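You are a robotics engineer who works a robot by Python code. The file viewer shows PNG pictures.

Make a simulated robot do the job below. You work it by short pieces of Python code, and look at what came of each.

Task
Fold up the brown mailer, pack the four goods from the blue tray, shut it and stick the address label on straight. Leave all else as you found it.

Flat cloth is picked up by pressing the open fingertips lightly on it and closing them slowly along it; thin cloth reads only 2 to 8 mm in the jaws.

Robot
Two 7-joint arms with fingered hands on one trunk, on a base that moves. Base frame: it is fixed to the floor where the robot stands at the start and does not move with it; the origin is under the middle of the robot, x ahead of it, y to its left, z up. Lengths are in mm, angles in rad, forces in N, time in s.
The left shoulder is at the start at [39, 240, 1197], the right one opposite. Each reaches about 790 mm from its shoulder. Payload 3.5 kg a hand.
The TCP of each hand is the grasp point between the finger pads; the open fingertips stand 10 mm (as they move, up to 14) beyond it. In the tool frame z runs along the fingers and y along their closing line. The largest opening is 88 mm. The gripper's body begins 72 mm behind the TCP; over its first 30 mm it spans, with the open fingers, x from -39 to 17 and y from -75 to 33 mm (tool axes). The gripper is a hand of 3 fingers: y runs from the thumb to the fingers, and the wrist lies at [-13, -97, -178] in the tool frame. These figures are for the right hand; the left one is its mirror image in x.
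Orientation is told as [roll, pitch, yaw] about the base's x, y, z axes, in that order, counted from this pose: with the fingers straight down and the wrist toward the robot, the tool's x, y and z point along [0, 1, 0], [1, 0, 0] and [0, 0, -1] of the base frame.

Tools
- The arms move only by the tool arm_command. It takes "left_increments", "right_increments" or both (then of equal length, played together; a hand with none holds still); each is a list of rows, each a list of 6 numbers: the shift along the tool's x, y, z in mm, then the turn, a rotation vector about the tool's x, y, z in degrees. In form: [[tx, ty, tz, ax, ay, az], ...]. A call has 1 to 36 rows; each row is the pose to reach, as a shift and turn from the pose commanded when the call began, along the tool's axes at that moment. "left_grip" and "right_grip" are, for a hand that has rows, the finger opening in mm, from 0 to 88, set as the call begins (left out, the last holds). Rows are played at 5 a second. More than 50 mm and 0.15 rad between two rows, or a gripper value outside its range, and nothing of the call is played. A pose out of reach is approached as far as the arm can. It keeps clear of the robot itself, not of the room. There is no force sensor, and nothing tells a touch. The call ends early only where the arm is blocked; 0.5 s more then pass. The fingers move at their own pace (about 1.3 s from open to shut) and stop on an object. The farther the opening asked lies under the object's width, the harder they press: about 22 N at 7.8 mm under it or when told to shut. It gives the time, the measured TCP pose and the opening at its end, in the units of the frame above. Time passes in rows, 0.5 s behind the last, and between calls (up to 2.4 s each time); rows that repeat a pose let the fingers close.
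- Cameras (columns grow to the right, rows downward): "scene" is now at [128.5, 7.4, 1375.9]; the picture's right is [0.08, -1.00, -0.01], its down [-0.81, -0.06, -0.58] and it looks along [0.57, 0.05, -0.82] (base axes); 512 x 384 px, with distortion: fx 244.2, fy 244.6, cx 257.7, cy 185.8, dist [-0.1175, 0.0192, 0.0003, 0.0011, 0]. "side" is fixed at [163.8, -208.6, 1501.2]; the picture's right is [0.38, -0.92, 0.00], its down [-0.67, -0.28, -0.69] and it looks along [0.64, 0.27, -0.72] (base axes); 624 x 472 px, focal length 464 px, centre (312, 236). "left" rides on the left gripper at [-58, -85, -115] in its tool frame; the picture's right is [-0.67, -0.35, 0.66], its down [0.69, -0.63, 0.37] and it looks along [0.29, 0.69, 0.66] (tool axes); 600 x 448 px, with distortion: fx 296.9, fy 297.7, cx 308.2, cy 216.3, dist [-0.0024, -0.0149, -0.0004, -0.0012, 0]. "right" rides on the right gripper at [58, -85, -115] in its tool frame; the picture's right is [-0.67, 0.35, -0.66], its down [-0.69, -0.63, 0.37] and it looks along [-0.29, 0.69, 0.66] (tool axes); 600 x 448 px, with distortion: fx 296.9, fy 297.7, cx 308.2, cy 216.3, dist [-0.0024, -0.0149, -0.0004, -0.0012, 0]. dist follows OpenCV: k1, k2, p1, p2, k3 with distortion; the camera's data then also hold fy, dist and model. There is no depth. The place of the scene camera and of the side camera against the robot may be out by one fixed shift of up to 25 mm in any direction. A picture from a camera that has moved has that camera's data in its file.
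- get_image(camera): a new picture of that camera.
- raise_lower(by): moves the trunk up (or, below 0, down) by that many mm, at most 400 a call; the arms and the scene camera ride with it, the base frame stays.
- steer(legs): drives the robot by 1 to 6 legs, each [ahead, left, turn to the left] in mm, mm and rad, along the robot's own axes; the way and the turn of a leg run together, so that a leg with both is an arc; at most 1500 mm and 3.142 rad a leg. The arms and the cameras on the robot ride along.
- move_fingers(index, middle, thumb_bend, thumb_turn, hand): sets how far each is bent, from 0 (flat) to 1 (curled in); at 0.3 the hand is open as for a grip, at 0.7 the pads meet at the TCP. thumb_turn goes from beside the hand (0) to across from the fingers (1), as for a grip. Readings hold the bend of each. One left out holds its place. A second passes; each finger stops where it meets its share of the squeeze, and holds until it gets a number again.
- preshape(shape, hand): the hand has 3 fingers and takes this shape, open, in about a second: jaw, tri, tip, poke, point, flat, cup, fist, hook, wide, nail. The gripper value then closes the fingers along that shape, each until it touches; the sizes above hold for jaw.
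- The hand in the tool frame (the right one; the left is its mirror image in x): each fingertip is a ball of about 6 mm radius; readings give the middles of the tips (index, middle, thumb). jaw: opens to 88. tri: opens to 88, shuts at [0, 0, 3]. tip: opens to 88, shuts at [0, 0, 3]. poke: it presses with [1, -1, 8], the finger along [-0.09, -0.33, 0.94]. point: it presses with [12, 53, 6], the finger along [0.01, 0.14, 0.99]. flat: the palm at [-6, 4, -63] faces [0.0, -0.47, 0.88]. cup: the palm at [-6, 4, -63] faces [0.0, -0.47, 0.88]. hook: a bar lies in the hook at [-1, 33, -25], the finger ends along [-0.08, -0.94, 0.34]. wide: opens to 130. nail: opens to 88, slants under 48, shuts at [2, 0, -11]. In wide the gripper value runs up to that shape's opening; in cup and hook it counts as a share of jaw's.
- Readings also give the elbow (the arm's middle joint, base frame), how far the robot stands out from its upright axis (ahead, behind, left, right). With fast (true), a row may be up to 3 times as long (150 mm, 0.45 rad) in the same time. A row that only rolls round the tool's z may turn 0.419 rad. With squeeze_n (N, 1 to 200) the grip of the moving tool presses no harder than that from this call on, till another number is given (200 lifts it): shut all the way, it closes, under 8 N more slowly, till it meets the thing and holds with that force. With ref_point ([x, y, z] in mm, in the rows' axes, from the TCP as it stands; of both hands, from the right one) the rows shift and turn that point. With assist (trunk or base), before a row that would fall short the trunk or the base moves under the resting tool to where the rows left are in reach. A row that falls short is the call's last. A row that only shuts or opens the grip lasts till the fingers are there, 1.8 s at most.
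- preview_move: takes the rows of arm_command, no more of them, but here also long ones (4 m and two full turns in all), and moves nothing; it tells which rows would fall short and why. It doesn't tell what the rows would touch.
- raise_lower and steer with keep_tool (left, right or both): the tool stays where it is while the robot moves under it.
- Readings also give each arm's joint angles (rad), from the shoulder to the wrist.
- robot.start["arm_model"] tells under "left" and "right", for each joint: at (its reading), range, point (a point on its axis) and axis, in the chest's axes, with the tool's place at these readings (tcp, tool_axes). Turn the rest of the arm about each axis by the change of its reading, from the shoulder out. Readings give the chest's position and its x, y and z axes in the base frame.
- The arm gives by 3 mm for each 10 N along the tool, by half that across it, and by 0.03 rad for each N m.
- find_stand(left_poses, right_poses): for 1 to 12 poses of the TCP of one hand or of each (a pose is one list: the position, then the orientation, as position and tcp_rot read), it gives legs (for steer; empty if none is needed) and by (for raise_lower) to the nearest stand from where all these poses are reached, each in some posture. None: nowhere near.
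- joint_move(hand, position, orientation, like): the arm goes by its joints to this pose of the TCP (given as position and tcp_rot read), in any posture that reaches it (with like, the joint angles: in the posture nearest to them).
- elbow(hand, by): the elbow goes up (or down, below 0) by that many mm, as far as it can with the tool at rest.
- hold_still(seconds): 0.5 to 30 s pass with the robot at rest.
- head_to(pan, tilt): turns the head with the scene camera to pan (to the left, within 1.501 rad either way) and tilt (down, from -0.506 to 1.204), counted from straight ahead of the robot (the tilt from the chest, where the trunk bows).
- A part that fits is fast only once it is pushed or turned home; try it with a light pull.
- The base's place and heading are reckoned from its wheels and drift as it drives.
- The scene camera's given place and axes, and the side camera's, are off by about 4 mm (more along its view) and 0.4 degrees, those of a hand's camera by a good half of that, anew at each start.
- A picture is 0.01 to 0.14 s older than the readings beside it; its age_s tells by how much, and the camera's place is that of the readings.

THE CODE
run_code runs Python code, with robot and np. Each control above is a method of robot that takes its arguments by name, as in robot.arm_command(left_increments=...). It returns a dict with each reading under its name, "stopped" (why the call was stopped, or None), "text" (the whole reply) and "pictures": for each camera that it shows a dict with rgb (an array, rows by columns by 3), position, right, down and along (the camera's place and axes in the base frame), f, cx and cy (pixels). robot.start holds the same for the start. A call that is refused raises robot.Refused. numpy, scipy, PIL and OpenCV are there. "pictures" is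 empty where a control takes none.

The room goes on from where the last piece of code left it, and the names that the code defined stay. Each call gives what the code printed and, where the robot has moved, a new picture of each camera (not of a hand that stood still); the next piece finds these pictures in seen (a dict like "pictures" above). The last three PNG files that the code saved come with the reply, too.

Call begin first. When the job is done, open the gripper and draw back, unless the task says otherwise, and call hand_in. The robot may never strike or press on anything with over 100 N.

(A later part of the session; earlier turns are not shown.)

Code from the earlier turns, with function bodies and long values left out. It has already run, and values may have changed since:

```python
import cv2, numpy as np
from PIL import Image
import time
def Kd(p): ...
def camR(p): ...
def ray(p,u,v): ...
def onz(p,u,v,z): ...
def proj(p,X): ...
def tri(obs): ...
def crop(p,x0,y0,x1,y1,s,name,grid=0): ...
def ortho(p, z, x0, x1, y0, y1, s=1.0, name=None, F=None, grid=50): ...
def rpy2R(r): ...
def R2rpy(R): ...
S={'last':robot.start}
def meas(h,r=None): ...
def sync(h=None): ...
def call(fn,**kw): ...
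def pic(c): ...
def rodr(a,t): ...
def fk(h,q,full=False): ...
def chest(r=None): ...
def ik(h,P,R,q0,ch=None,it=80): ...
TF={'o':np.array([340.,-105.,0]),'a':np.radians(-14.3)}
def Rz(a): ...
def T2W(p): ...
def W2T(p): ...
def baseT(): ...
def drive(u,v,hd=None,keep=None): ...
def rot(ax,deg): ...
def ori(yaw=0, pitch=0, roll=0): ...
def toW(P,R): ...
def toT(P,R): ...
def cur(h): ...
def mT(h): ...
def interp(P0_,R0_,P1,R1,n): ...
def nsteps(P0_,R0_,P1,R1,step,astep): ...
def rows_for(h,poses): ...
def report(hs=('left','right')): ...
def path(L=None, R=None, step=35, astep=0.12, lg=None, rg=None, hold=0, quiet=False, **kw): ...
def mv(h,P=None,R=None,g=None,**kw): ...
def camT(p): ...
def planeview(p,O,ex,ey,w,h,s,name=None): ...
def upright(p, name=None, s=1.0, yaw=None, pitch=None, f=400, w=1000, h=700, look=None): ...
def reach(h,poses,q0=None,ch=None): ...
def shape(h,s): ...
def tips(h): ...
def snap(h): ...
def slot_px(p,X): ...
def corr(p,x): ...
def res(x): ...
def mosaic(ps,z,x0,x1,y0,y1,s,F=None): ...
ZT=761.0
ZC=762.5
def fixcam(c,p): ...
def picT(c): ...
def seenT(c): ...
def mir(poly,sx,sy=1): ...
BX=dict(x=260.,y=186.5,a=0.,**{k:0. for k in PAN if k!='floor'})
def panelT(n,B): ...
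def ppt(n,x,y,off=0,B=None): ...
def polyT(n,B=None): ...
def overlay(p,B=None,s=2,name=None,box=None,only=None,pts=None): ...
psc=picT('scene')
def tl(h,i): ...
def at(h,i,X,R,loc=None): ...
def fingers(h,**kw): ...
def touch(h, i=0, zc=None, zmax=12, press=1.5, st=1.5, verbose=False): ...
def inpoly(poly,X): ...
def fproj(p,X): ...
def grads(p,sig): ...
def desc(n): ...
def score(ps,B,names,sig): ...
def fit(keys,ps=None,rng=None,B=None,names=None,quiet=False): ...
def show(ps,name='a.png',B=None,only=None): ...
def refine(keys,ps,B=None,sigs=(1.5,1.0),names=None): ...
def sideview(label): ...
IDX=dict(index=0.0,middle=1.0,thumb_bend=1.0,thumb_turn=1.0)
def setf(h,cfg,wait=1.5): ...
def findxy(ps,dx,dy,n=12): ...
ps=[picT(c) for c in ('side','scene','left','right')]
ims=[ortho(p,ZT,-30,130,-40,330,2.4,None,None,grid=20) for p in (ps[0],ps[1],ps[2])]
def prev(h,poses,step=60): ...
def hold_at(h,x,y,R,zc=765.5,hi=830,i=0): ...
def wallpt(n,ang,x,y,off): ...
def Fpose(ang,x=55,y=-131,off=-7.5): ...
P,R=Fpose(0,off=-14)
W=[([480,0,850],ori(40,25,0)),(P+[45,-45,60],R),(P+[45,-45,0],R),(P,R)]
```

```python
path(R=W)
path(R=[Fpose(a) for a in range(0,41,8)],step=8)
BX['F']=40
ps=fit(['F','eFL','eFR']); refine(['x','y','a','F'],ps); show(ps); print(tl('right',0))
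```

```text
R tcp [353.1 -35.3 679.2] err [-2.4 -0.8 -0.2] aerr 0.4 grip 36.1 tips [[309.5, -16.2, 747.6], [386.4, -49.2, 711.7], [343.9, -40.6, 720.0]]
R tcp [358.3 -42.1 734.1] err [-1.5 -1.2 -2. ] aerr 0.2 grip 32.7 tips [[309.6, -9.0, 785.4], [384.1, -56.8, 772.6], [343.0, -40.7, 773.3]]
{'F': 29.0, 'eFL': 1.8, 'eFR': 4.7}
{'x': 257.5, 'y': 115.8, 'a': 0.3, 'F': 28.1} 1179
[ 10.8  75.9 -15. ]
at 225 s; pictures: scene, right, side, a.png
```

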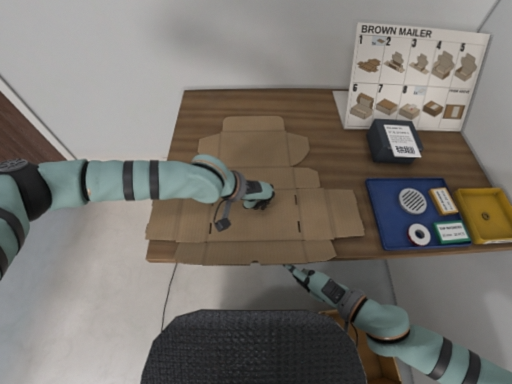

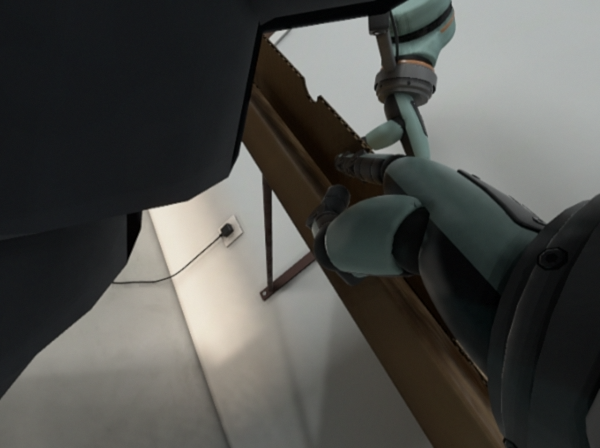

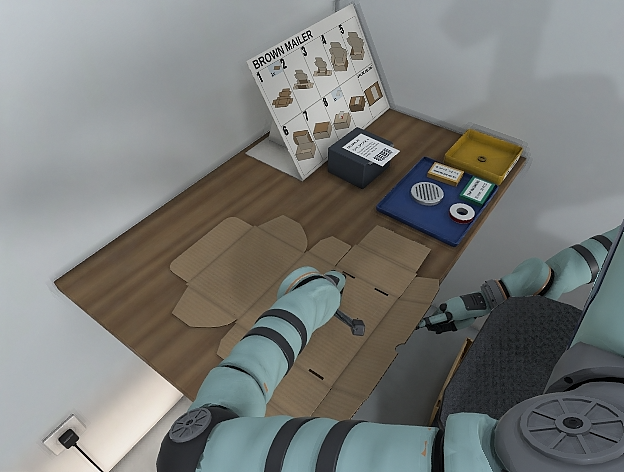

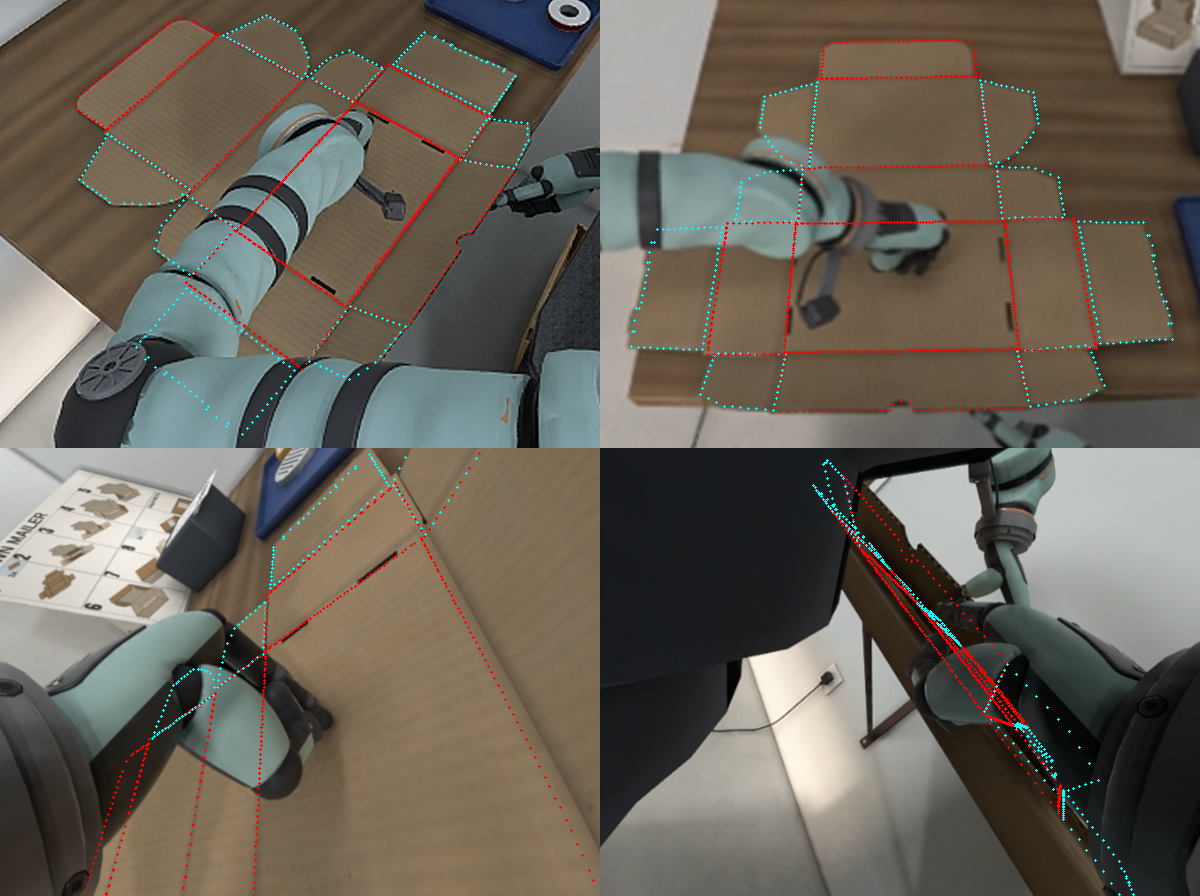

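```python
path(R=[Fpose(a) for a in range(48,105,8)],step=8)
BX['F']=95; BX['eFL']=BX['eFR']=0
ps=fit(['F','eFL','eFR']); refine(['x','y','a','F'],ps); show(ps); print(tl('right',0)); report(['left'])
```

```text
R tcp [355.6  -3.9 796.3] err [-3.4  0.7  1.6] aerr 1.0 grip 36.3 tips [[312.3, 59.0, 831.3], [369.4, -11.3, 842.3], [334.6, 12.3, 829.0]]
{'F': 106.9, 'eFL': -8.2, 'eFR': 0.0}
{'x': 258.7, 'y': 116.2, 'a': 1.2, 'F': 105.4} 1172
[  4.8  81.2 -21. ]
L tcp [276.4 127.7 770.4] err [1.8 1.4 2.7] aerr 0.2 grip 0.0 tips [[274.4, 124.4, 768.8], [267.0, 132.8, 808.9], [273.4, 121.1, 806.3]]
at 229 s; pictures: scene, right, side, a.png
```

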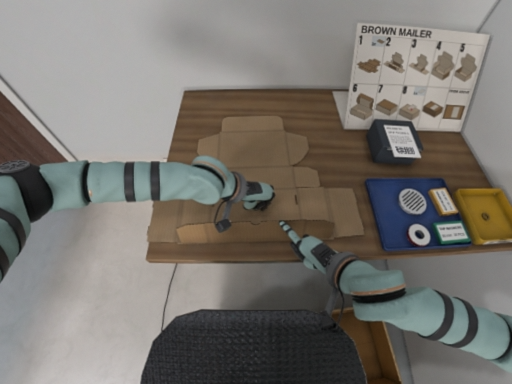

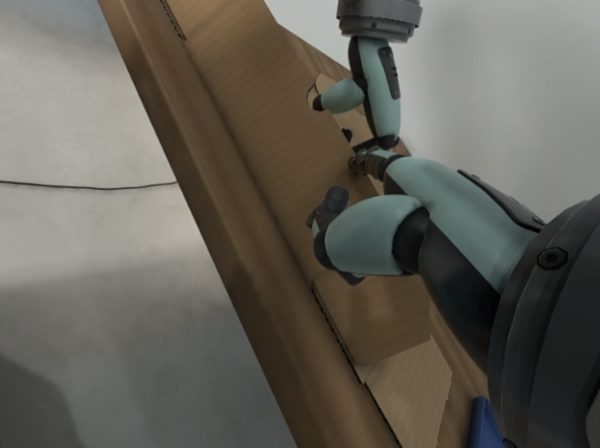

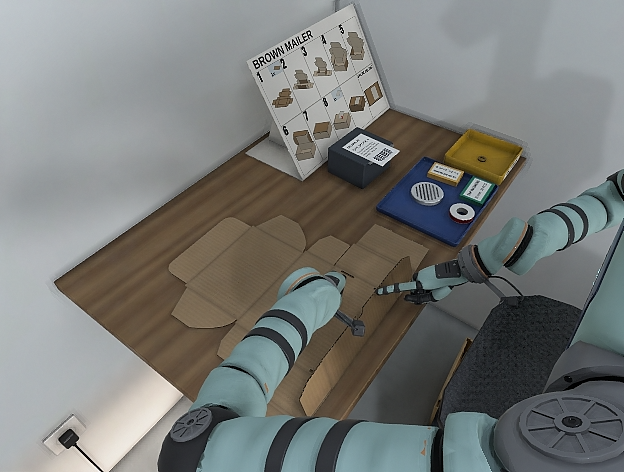

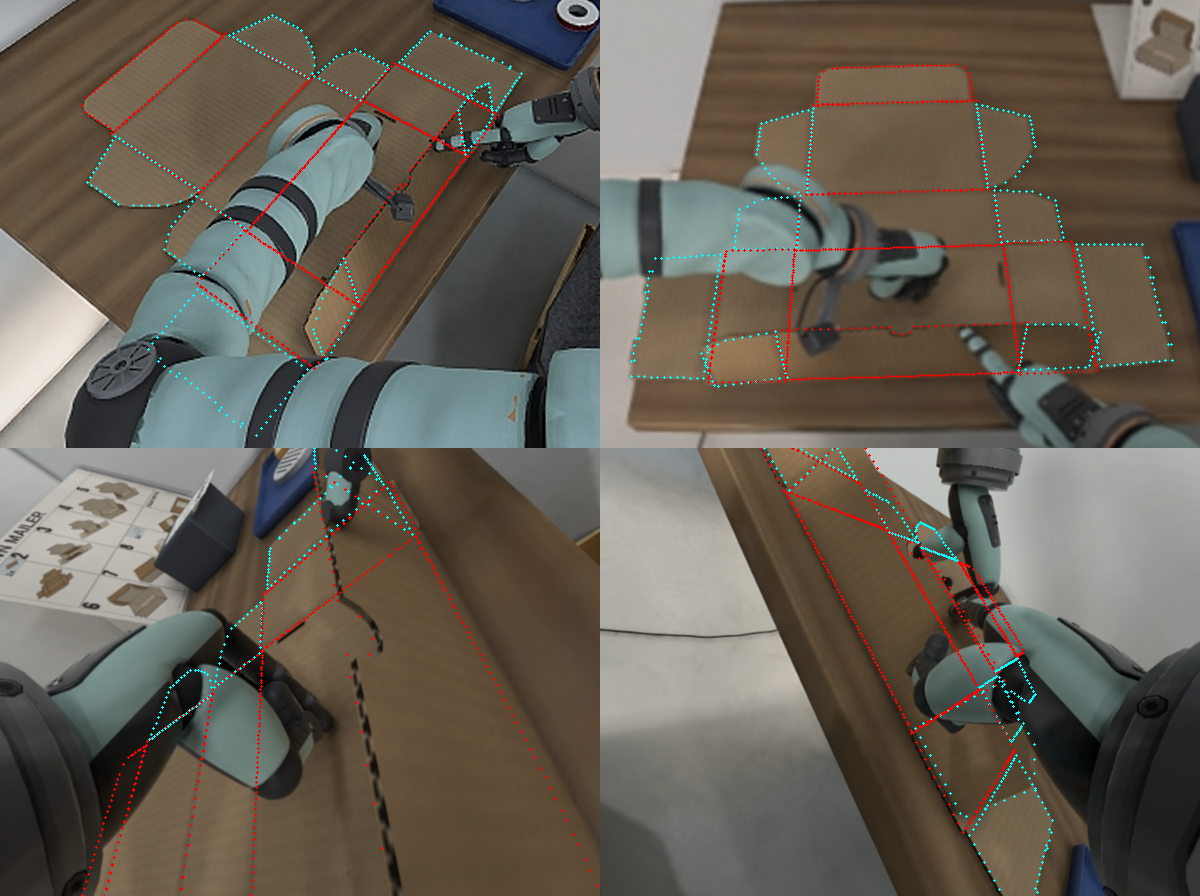

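```python
P,R=cur('right')
path(R=[(P+[5,-30,-8],None),(P+[15,-75,-15],None)],step=6)
BX['F']=70; BX['eFL']=BX['eFR']=0
ps=fit(['F'],rng={'F':40}); refine(['x','y','a','F'],ps); show(ps); print(tl('right',0))
call('hold_still',seconds=10); ps=fit(['F'])
```

```text
R tcp [371.8 -78.8 780.3] err [-2.1  0.9  0.6] aerr 0.3 grip 36.4 tips [[324.4, -18.0, 814.4], [385.3, -85.8, 826.5], [350.7, -62.0, 812.7]]
{'F': 77.3}
{'x': 258.6, 'y': 117.8, 'a': 1.3, 'F': 75.0} 1131
[ 10.1  81.  -21.1]
{'F': 75.0}
at 242 s; pictures: scene, right, side, a.png
```

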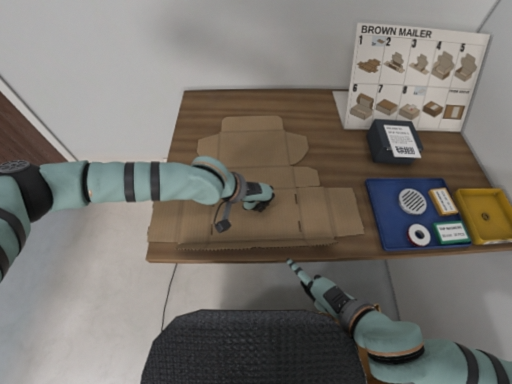

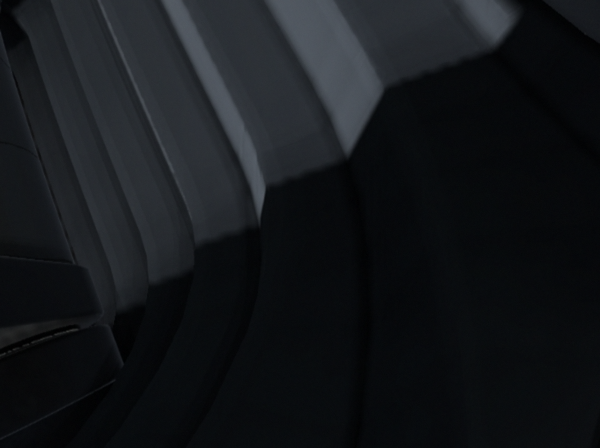

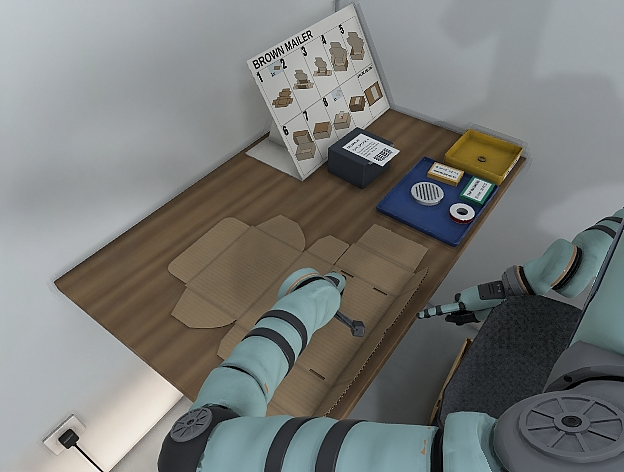

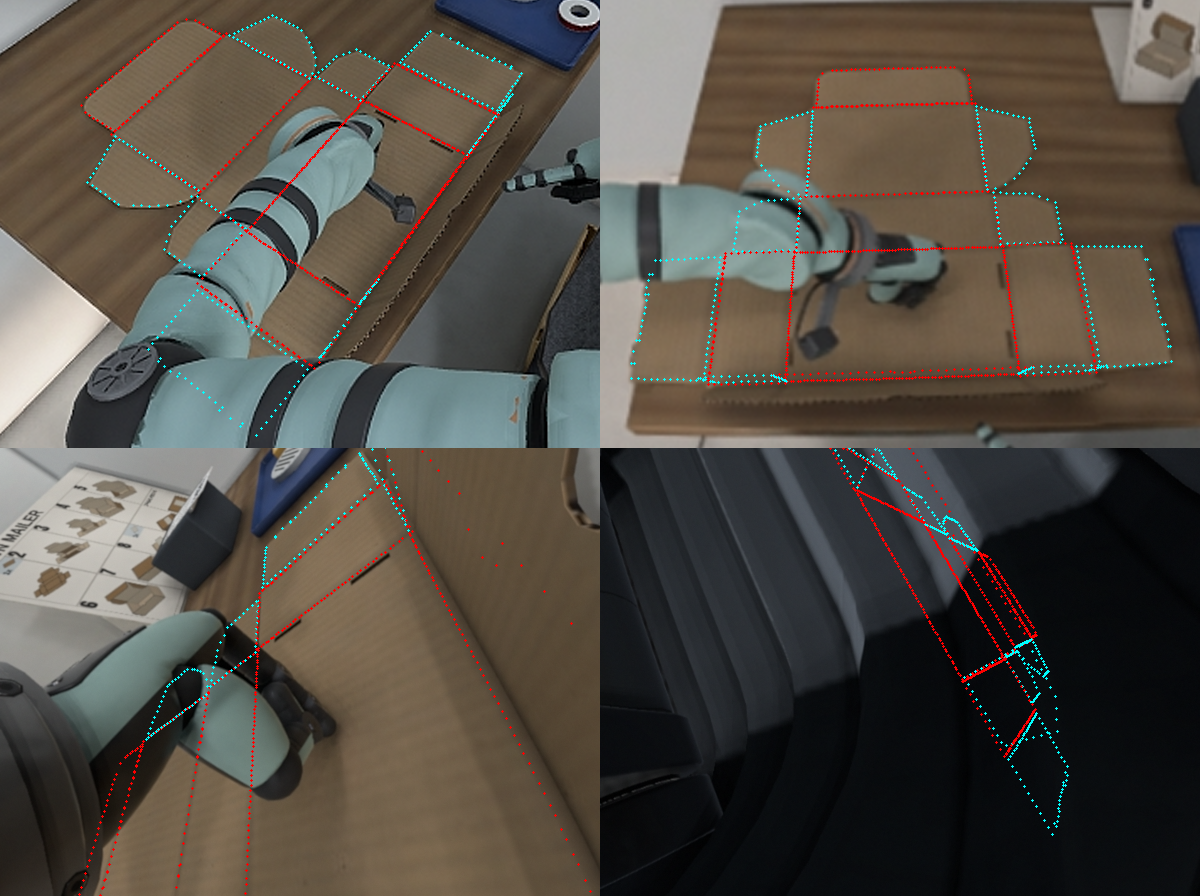

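```python
P,R=cur('right')
path(R=[(P+[40,20,40],ori(40,5,0))])
def scan(k,vals,ps,sig=1.3,names=None):
    nm=names or [n for n in desc(k) if n[0]!='T']; sc=np.array([[score([p],{**BX,k:v},nm,sig) for p in ps] for v in vals])
    for j in range(len(ps)):
        o=np.argsort(-sc[:,j])[:3]; print(k,'cam',j,[(float(vals[i]),int(sc[i,j])) for i in o])
    return sc
ps=[picT(c) for c in ('side','scene','left','right')]
scan('F',np.arange(40,70,1.),ps);
BX['F']=56; fit(['F'],ps,rng={'F':6}); show(ps)
```

```text
NOTE ['right hand out of reach, approached as far as the arm can: row 1 (row 1: joint 4 at its end (1 is at the shoulder); short by 18.0 mm and 0.052 rad)']
R tcp [380.2 -74.8 786.7] err [-33.7 -15.2 -33. ] aerr 8.4 grip 35.7 tips [[330.7, -14.8, 819.2], [393.5, -80.7, 833.1], [358.3, -58.2, 818.7]]
F cam 0 [(59.0, 129), (58.0, 126), (60.0, 121)]
F cam 1 [(69.0, 109), (58.0, 107), (59.0, 105)]
F cam 2 [(55.0, 18), (54.0, 18), (57.0, 17)]
F cam 3 [(40.0, 0), (41.0, 0), (42.0, 0)]
{'F': 58.6}
at 243 s; pictures: scene, right, side, a.png
```

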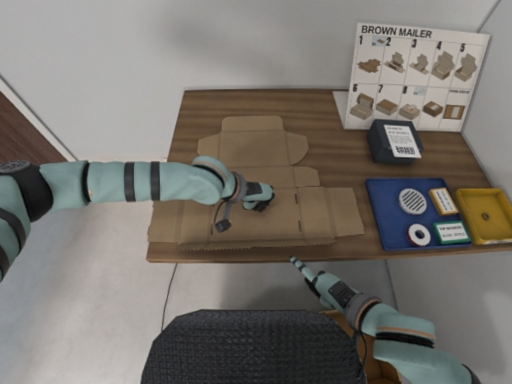

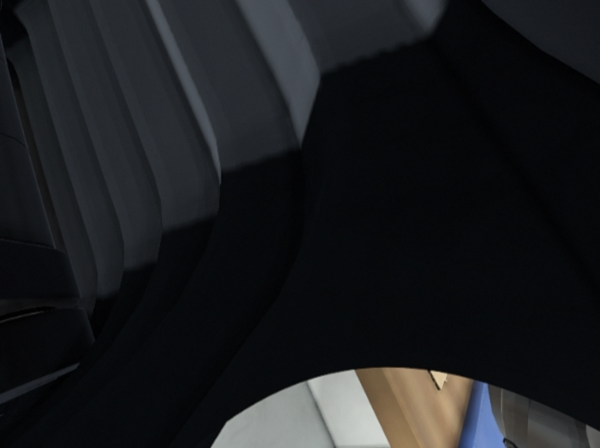

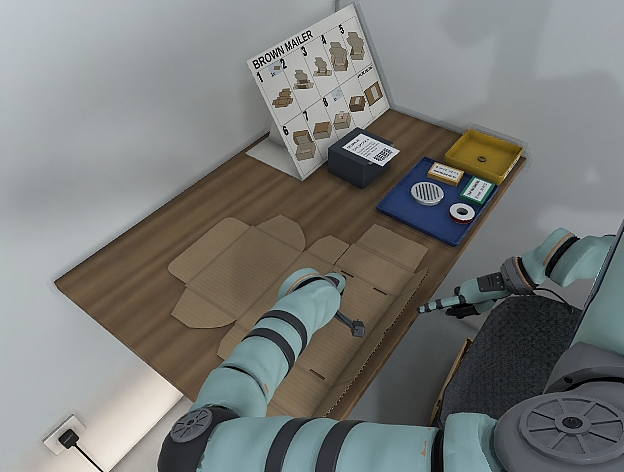

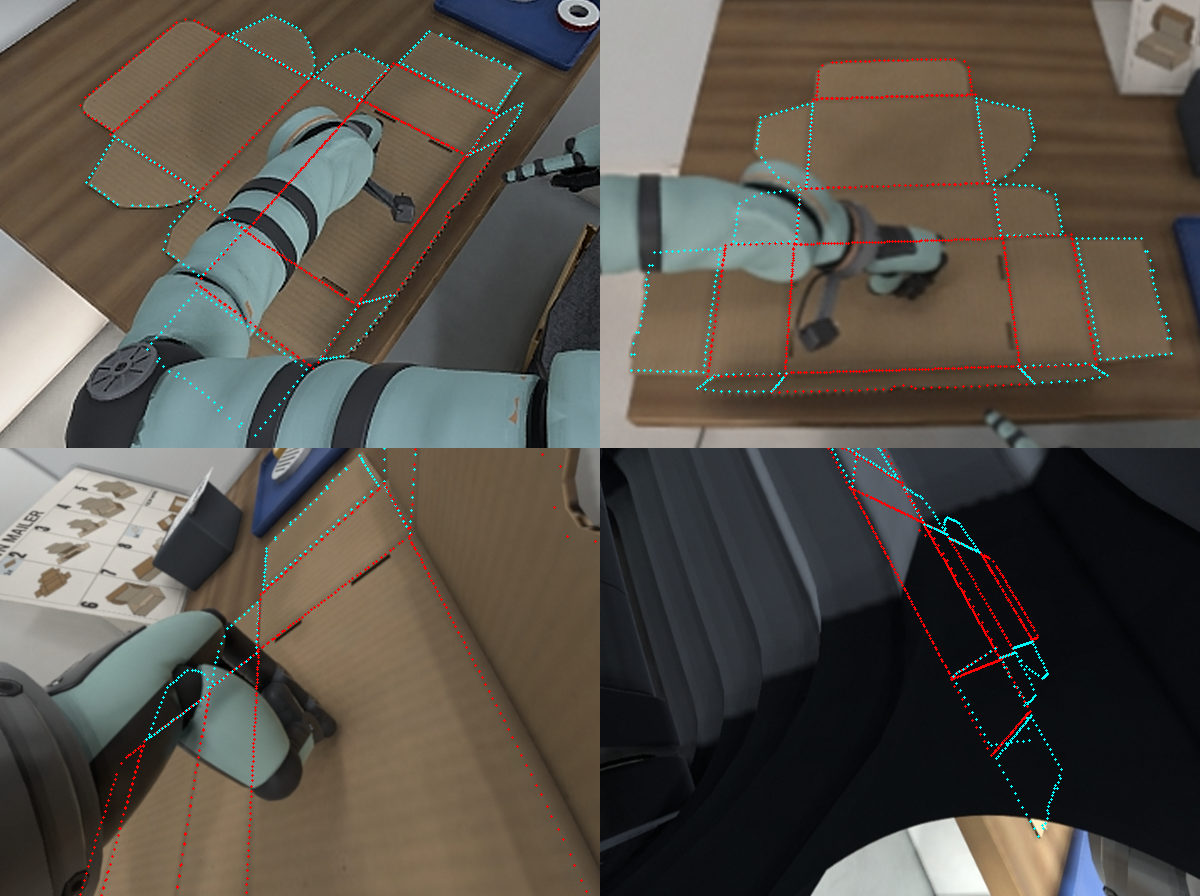

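```python
P,R=cur('right')
path(R=[(P+[80,20,0],R),(P+[150,90,70],ori(40,5,0))])
P,R=cur('left'); path(L=[(P+[0,0,110],R),([120,130,900],ori(-40,0,0))])
print(S['last']['right_joint angles'],S['last']['left_joint angles'])
drive(250,-355)
report()
```

```text
R tcp [530.5  15.3 857.4] err [0.2 0.1 0.7] aerr 0.2 grip 35.7 tips [[472.2, 69.5, 885.4], [542.5, 13.1, 904.4], [505.3, 30.1, 887.8]]
L tcp [119.9 131.8 898.6] err [-0.1  1.8 -1.4] aerr 0.5 grip 0.0 tips [[121.4, 130.5, 896.9], [111.5, 134.3, 937.6], [122.4, 127.1, 932.6]]
[-0.218, 1.468, -0.229, 2.396, 1.094, -0.632, 0.384] [1.175, 1.204, -1.297, 2.227, 1.129, -1.007, 1.086]
base [ 253.8 -357.7   89.5]
L tcp [120.7  73.  898.7] err [0. 0. 0.] aerr 0.0 grip 0.0 tips [[122.3, 71.7, 897.0], [112.4, 75.3, 937.7], [123.4, 68.2, 932.7]]
R tcp [531.4 -43.3 858.4] err [0. 0. 0.] aerr 0.0 grip 35.7 tips [[473.1, 10.8, 886.4], [543.4, -45.5, 905.4], [506.2, -28.5, 888.8]]
at 249 s; pictures: scene, right, left, side
```

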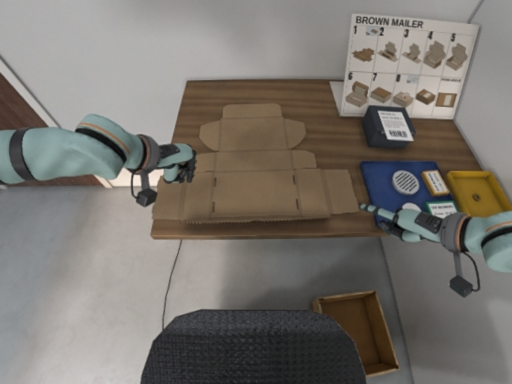

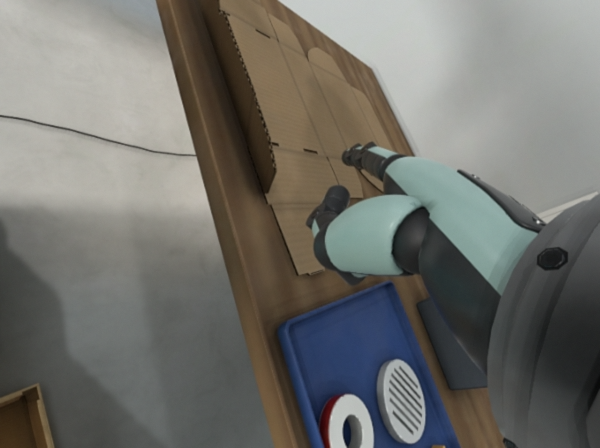

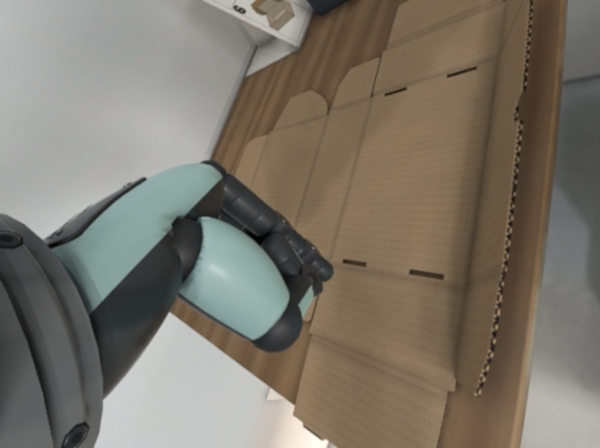

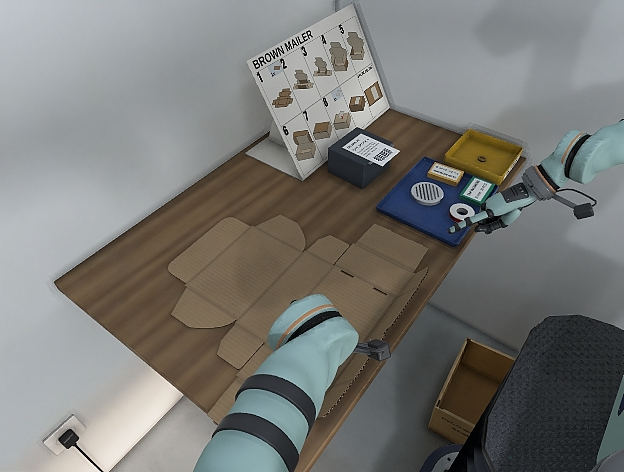

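```python
def reloc(cams=('scene','left','right')):
    Bs=dict(BX); refine(['x','y','a'],[picT('side')],Bs)
    Br=dict(BX); pr=[picT(c) for c in cams]; fit(['x','y','a'],pr,B=Br,quiet=True); refine(['x','y','a'],pr,Br)
    return Bs,Br
def shiftTF(Bt,Br):
    # the robot's cameras see the box at Br, it truly is at Bt
    cW=T2W([Br['x'],Br['y'],0]); TF['a']+=np.radians(Br['a']-Bt['a']); TF['o']=cW-Rz(TF['a'])@np.array([Bt['x'],Bt['y'],0])
BX['F']=57
Bs,Br=reloc()
```

```text
{'x': 259.9, 'y': 117.9, 'a': 1.4} 538
{'x': 258.4, 'y': 118.7, 'a': 1.4} 1146
at 249 s; pictures: none, as the robot has not moved
```

```python
BX.update(Br)
LOC={'right':np.array([10,81,-20.5]),'left':np.array([-10,81,-20.5])}
hold_at('left',-15,32,ori(-70,5,0),hi=880,zc=765)
def Fpose(ang,x=40,y=-128,off=-7.5):
    pit=np.interp(ang,[50,100,150],[22,10,-15]); yaw=np.interp(ang,[50,150],[35,25])
    return at('right',0,wallpt('F',ang,x,y,off),ori(yaw,pit,0),LOC['right'])
P,R=Fpose(45)
W=[(P+[20,-25,60],R),(P+[5,-10,0],R)]
prev('right',W+[Fpose(a) for a in range(50,151,20)])
path(R=W)
path(R=[Fpose(a) for a in range(50,151,10)],step=8)
BX['F']=148; ps=fit(['F'],rng={'F':10}); print(tl('right',0)); show(ps)
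path(R=[Fpose(a) for a in range(140,59,-20)]+[Fpose(50,off=-15)],step=12)
ps=[picT(c) for c in ('side','scene','left','right')]
scan('F',np.arange(60,120,1.),ps);
```

```text
L tcp [241.9 153.4 771. ] err [0.1 1.2 4.3] aerr 0.4 grip 0.0 tips [[241.4, 151.7, 768.5], [232.3, 158.3, 809.5], [238.7, 146.8, 804.7]]
right 11 every row is in reach
R tcp [350.9 -56.6 747.1] err [-2.1 -0.2 -0.3] aerr 0.3 grip 35.7 tips [[304.3, -6.8, 796.7], [370.5, -70.5, 789.4], [333.0, -47.7, 784.2]]
R tcp [341.7  23.6 796.3] err [-1.6  0.8 -1.6] aerr 0.4 grip 29.5 tips [[309.2, 87.4, 789.5], [345.5, 33.5, 843.7], [317.3, 52.2, 815.3]]
{'F': 139.6}
[  2.1  70.8 -12. ]
R tcp [348.9 -50.  744.8] err [ 0.8 -1.1 -1.6] aerr 0.2 grip 36.9 tips [[302.1, -0.5, 795.6], [368.4, -64.0, 787.1], [330.9, -41.2, 781.8]]
F cam 0 [(78.0, 66), (91.0, 66), (77.0, 66)]
F cam 1 [(66.0, 95), (65.0, 94), (67.0, 94)]
F cam 2 [(111.0, 13), (110.0, 12), (109.0, 11)]
F cam 3 [(114.0, 72), (113.0, 71), (112.0, 71)]
at 261 s; pictures: scene, right, left, side, a.png
```

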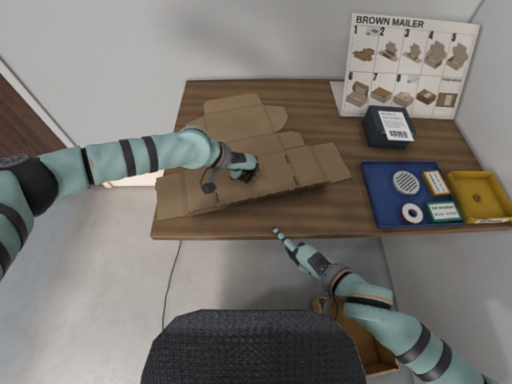

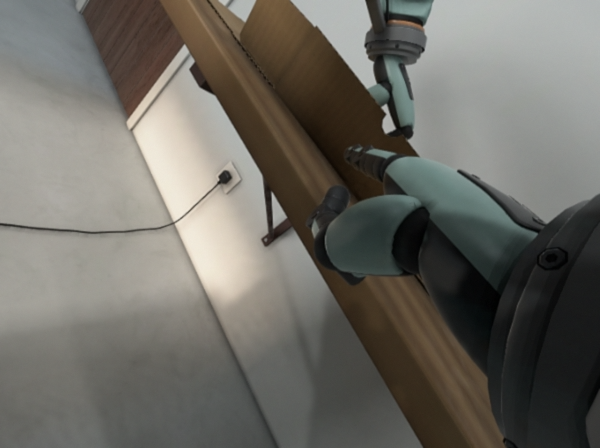

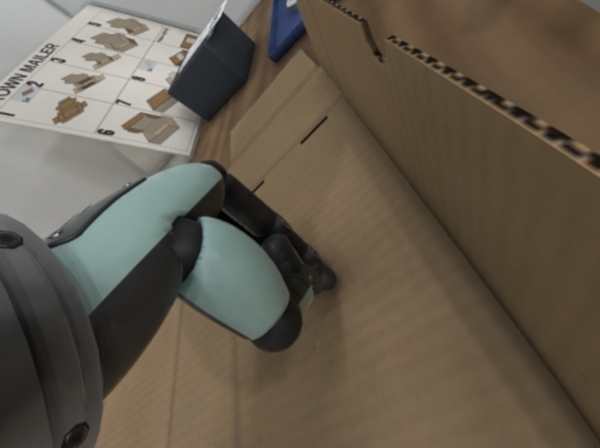

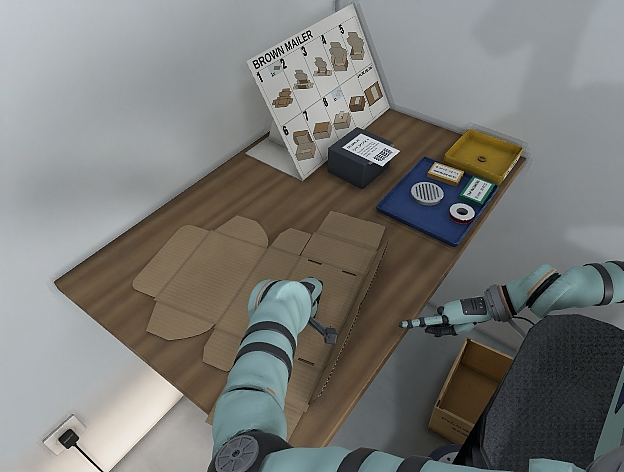

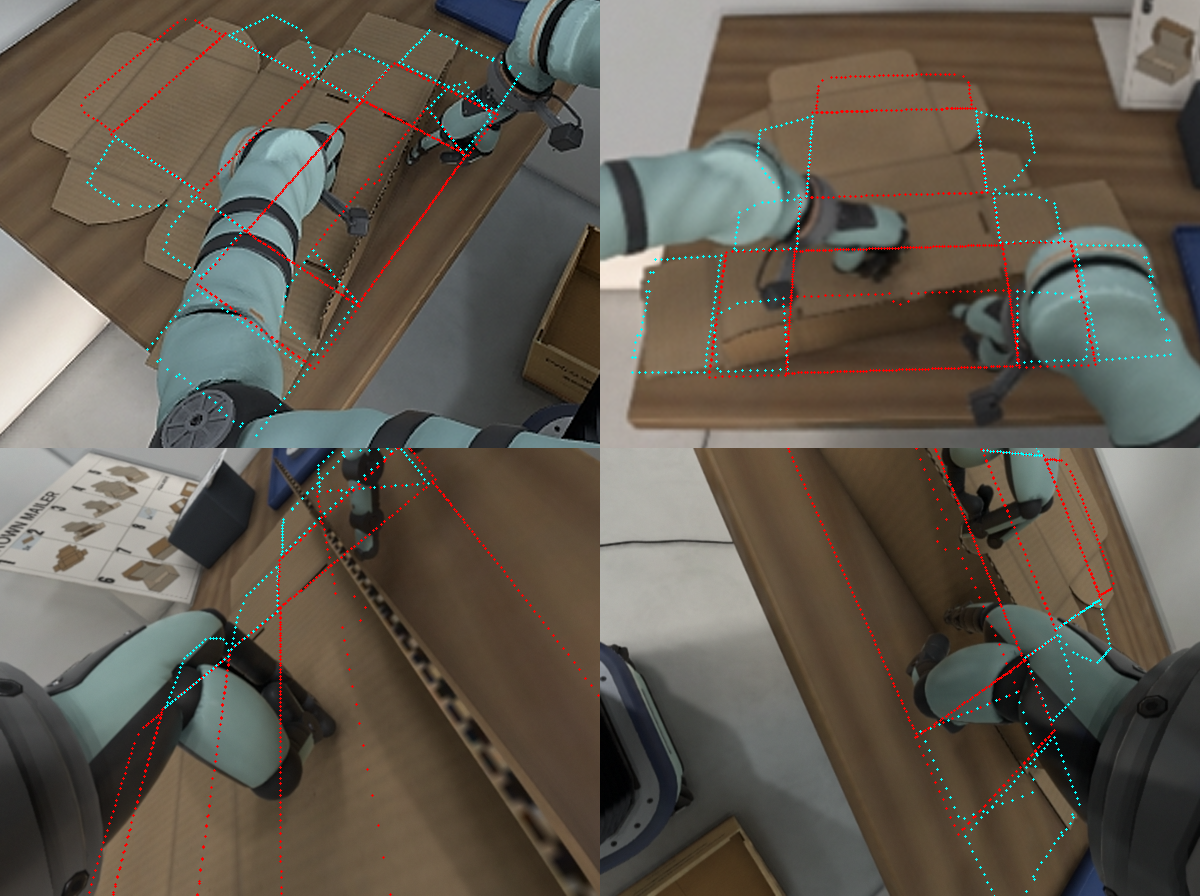

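```python
def gfit(ps,xr,yr,ar,names=None,step=6,astep=2):
    nm=names or ['lid','tuck','dL','dR','B','eBL','eBR','SL','SR','IL','IR','floor']
    best=max((score(ps,{**BX,'x':x,'y':y,'a':a},nm,3.0),x,y,a) for x in np.arange(xr[0],xr[1]+1,step) for y in np.arange(yr[0],yr[1]+1,step) for a in np.arange(ar[0],ar[1]+.1,astep))
    BX.update(x=float(best[1]),y=float(best[2]),a=float(best[3])); refine(['x','y','a'],ps,names=nm)
print(onz(ps[1],298,183,ZC),onz(ps[0],348,272,ZC),onz(ps[0],306,361,ZC))
t=time.time(); gfit(ps[:2],(244,268),(140,170),(10,16)); print(time.time()-t)
scan('F',np.arange(50,100,1.),ps);
```

```text
[373.7 143.8 762.5] [367.8 155.2 762.5] [160.  103.2 762.5]
{'x': 256.4, 'y': 168.0, 'a': 13.6} 782
1.2751660346984863
F cam 0 [(80.0, 169), (81.0, 166), (79.0, 165)]
F cam 1 [(62.0, 161), (63.0, 161), (64.0, 152)]
F cam 2 [(67.0, 45), (84.0, 40), (65.0, 40)]
F cam 3 [(64.0, 42), (63.0, 41), (65.0, 40)]
at 261 s; pictures: none, as the robot has not moved
```

```python
BX['F']=63
def bo(yaw=0,pitch=0,roll=0): return ori(yaw+BX['a'],pitch,roll)
P,R=cur('left'); path(L=[(P+[0,0,50],R)],quiet=True)
shape('left','jaw'); mv('left',g=70,hold=6,quiet=True); print(S['last']['left_fingertips'])
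def hold3(h,x,y,R,z=768.0,hi=830):
    a=ppt('floor',x,y); k='L' if h=='left' else 'R'
    path(**{k:[([a[0],a[1],hi],R),([a[0],a[1],780],R)]},quiet=True)
    path(**{k:[([a[0],a[1],z],R)]},step=4); print(S['last'][h+'_fingertips'])
hold3('left',5,28,bo(-90,0,0),z=764)
```

```text
[[-5.1, 41.3, 3.5], [8.5, 40.8, 3.2], [-0.3, -41.2, 2.3]]
L tcp [255.8 196.4 772.1] err [ 1.2 -0.   8.1] aerr 0.7 grip 68.0 tips [[297.2, 201.3, 769.1], [292.0, 214.6, 770.0], [215.1, 186.7, 769.2]]
[[-5.1, 41.3, 3.5], [9.1, 39.4, 2.5], [0.3, -41.9, 2.4]]
at 268 s; pictures: scene, left, side
```

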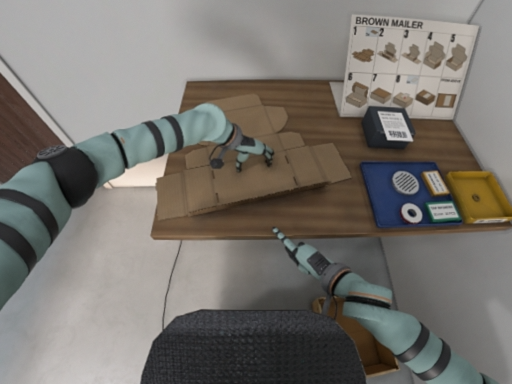

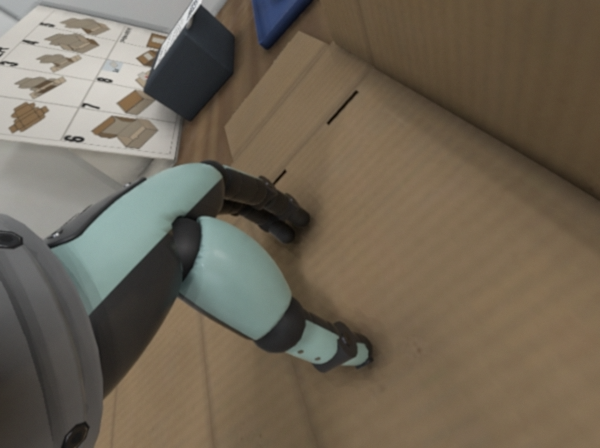

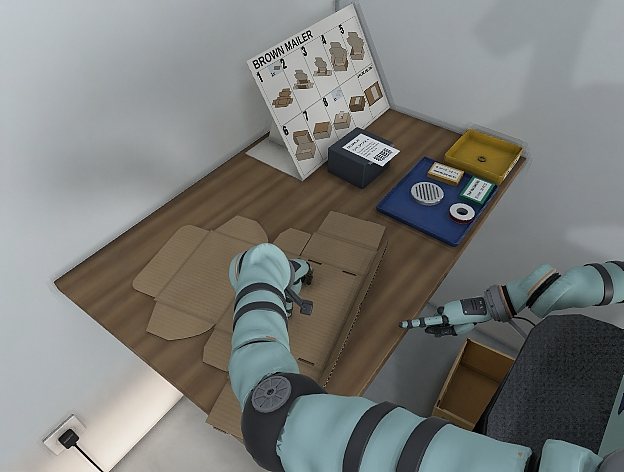

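```python
def Fpose(ang,x=25,y=-134,off=-7.5):
    pit=np.interp(ang,[50,100,160],[28,22,-20])
    return at('right',0,wallpt('F',ang,x,y,off),bo(15,pit,0),LOC['right'])
P,R=Fpose(52)
W=[(P+[10,-25,10],R),(P,R)]
prev('right',W+[Fpose(a) for a in range(60,161,20)])
path(R=W)
path(R=[Fpose(a) for a in range(60,121,10)],step=8)
BX['F']=118; ps=fit(['F'],rng={'F':12}); refine(['x','y','a','F'],ps); print(tl('right',0)); show(ps)
```

```text
right 8 every row is in reach
R tcp [345.   10.2 750.1] err [-1.3 -1.4 -0.8] aerr 0.2 grip 36.9 tips [[306.6, 59.6, 807.7], [364.6, -9.7, 789.8], [329.9, 17.5, 788.8]]
R tcp [337.8  64.7 788.4] err [ 0.5 -1.3 -0. ] aerr 0.5 grip 38.5 tips [[290.4, 128.9, 824.6], [350.5, 57.7, 834.8], [316.9, 82.5, 820.4]]
{'F': 114.6}
{'x': 256.4, 'y': 166.2, 'a': 13.5, 'F': 116.1} 1136
[ 10.8  83.6 -24.1]
at 273 s; pictures: scene, right, left, side, a.png
```

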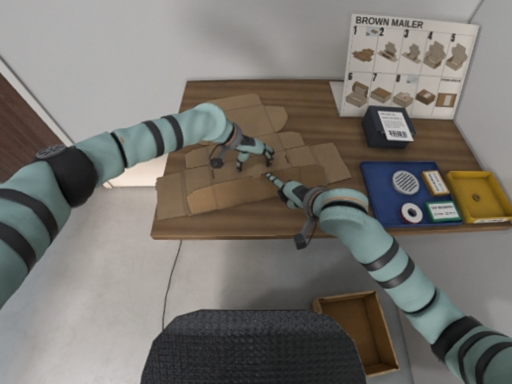

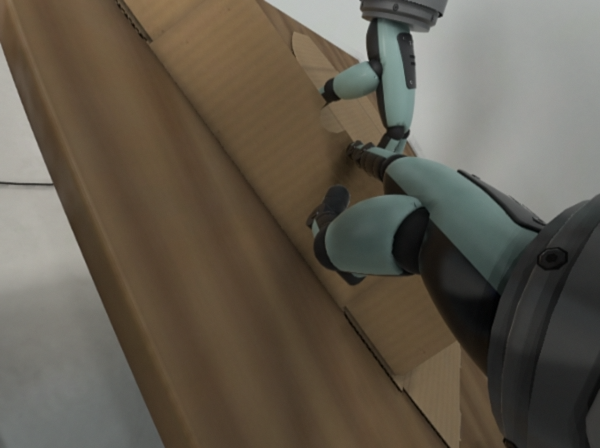

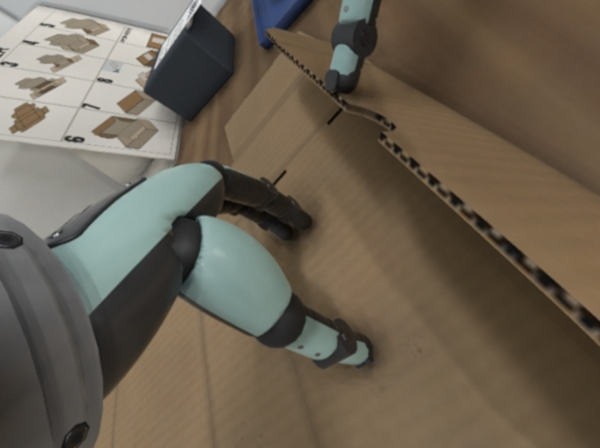

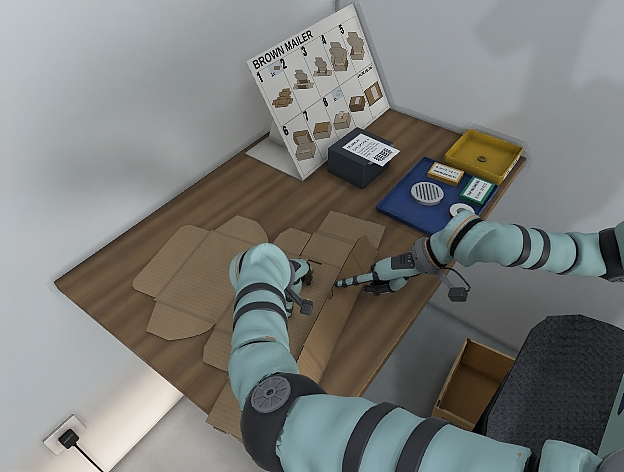

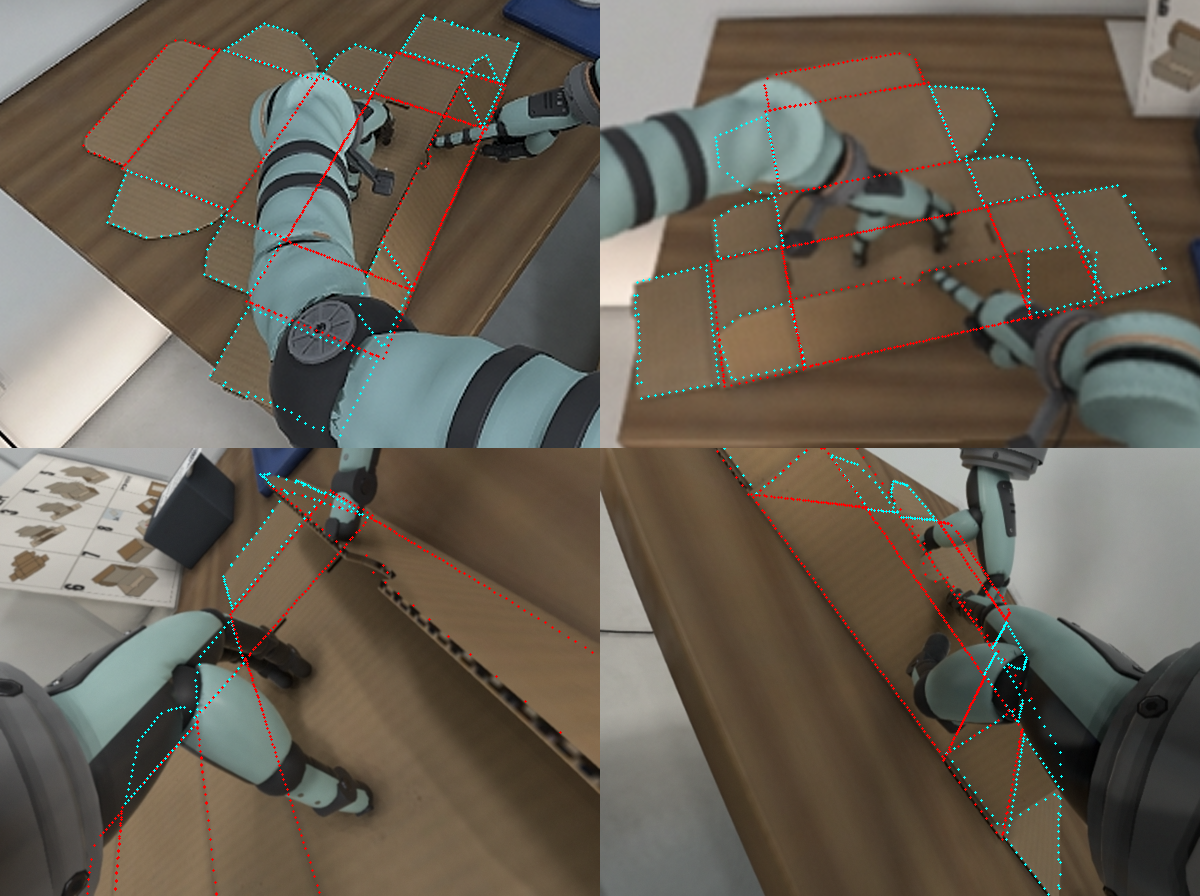

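```python
path(R=[Fpose(a,y=-129) for a in (126,134,142,148)],step=8)
BX['F']=144; ps=fit(['F'],rng={'F':8}); print(tl('right',0)); show(ps,'b.png')
path(R=[Fpose(a,y=-129) for a in range(135,74,-15)]+[Fpose(65,off=-15)],step=12)
ps=[picT(c) for c in ('side','scene','left','right')]
scan('F',np.arange(65,120,1.),ps);
```

```text
R tcp [333.3  79.  800.7] err [-2.1  0.6  5.7] aerr 2.3 grip 36.9 tips [[284.3, 148.2, 809.3], [339.0, 85.0, 848.6], [308.5, 104.5, 823.3]]
{'F': 136.3}
[ 10.5  81.7 -22. ]
R tcp [345.1  12.3 757.8] err [-0.8 -0.5 -0.5] aerr 0.2 grip 35.5 tips [[305.2, 63.5, 811.6], [364.2, -6.4, 798.4], [329.5, 20.7, 796.0]]
F cam 0 [(79.0, 143), (80.0, 141), (78.0, 135)]
F cam 1 [(65.0, 109), (66.0, 97), (96.0, 96)]
F cam 2 [(107.0, 57), (106.0, 51), (105.0, 45)]
F cam 3 [(97.0, 55), (98.0, 54), (96.0, 54)]
at 278 s; pictures: scene, right, left, side, b.png
```

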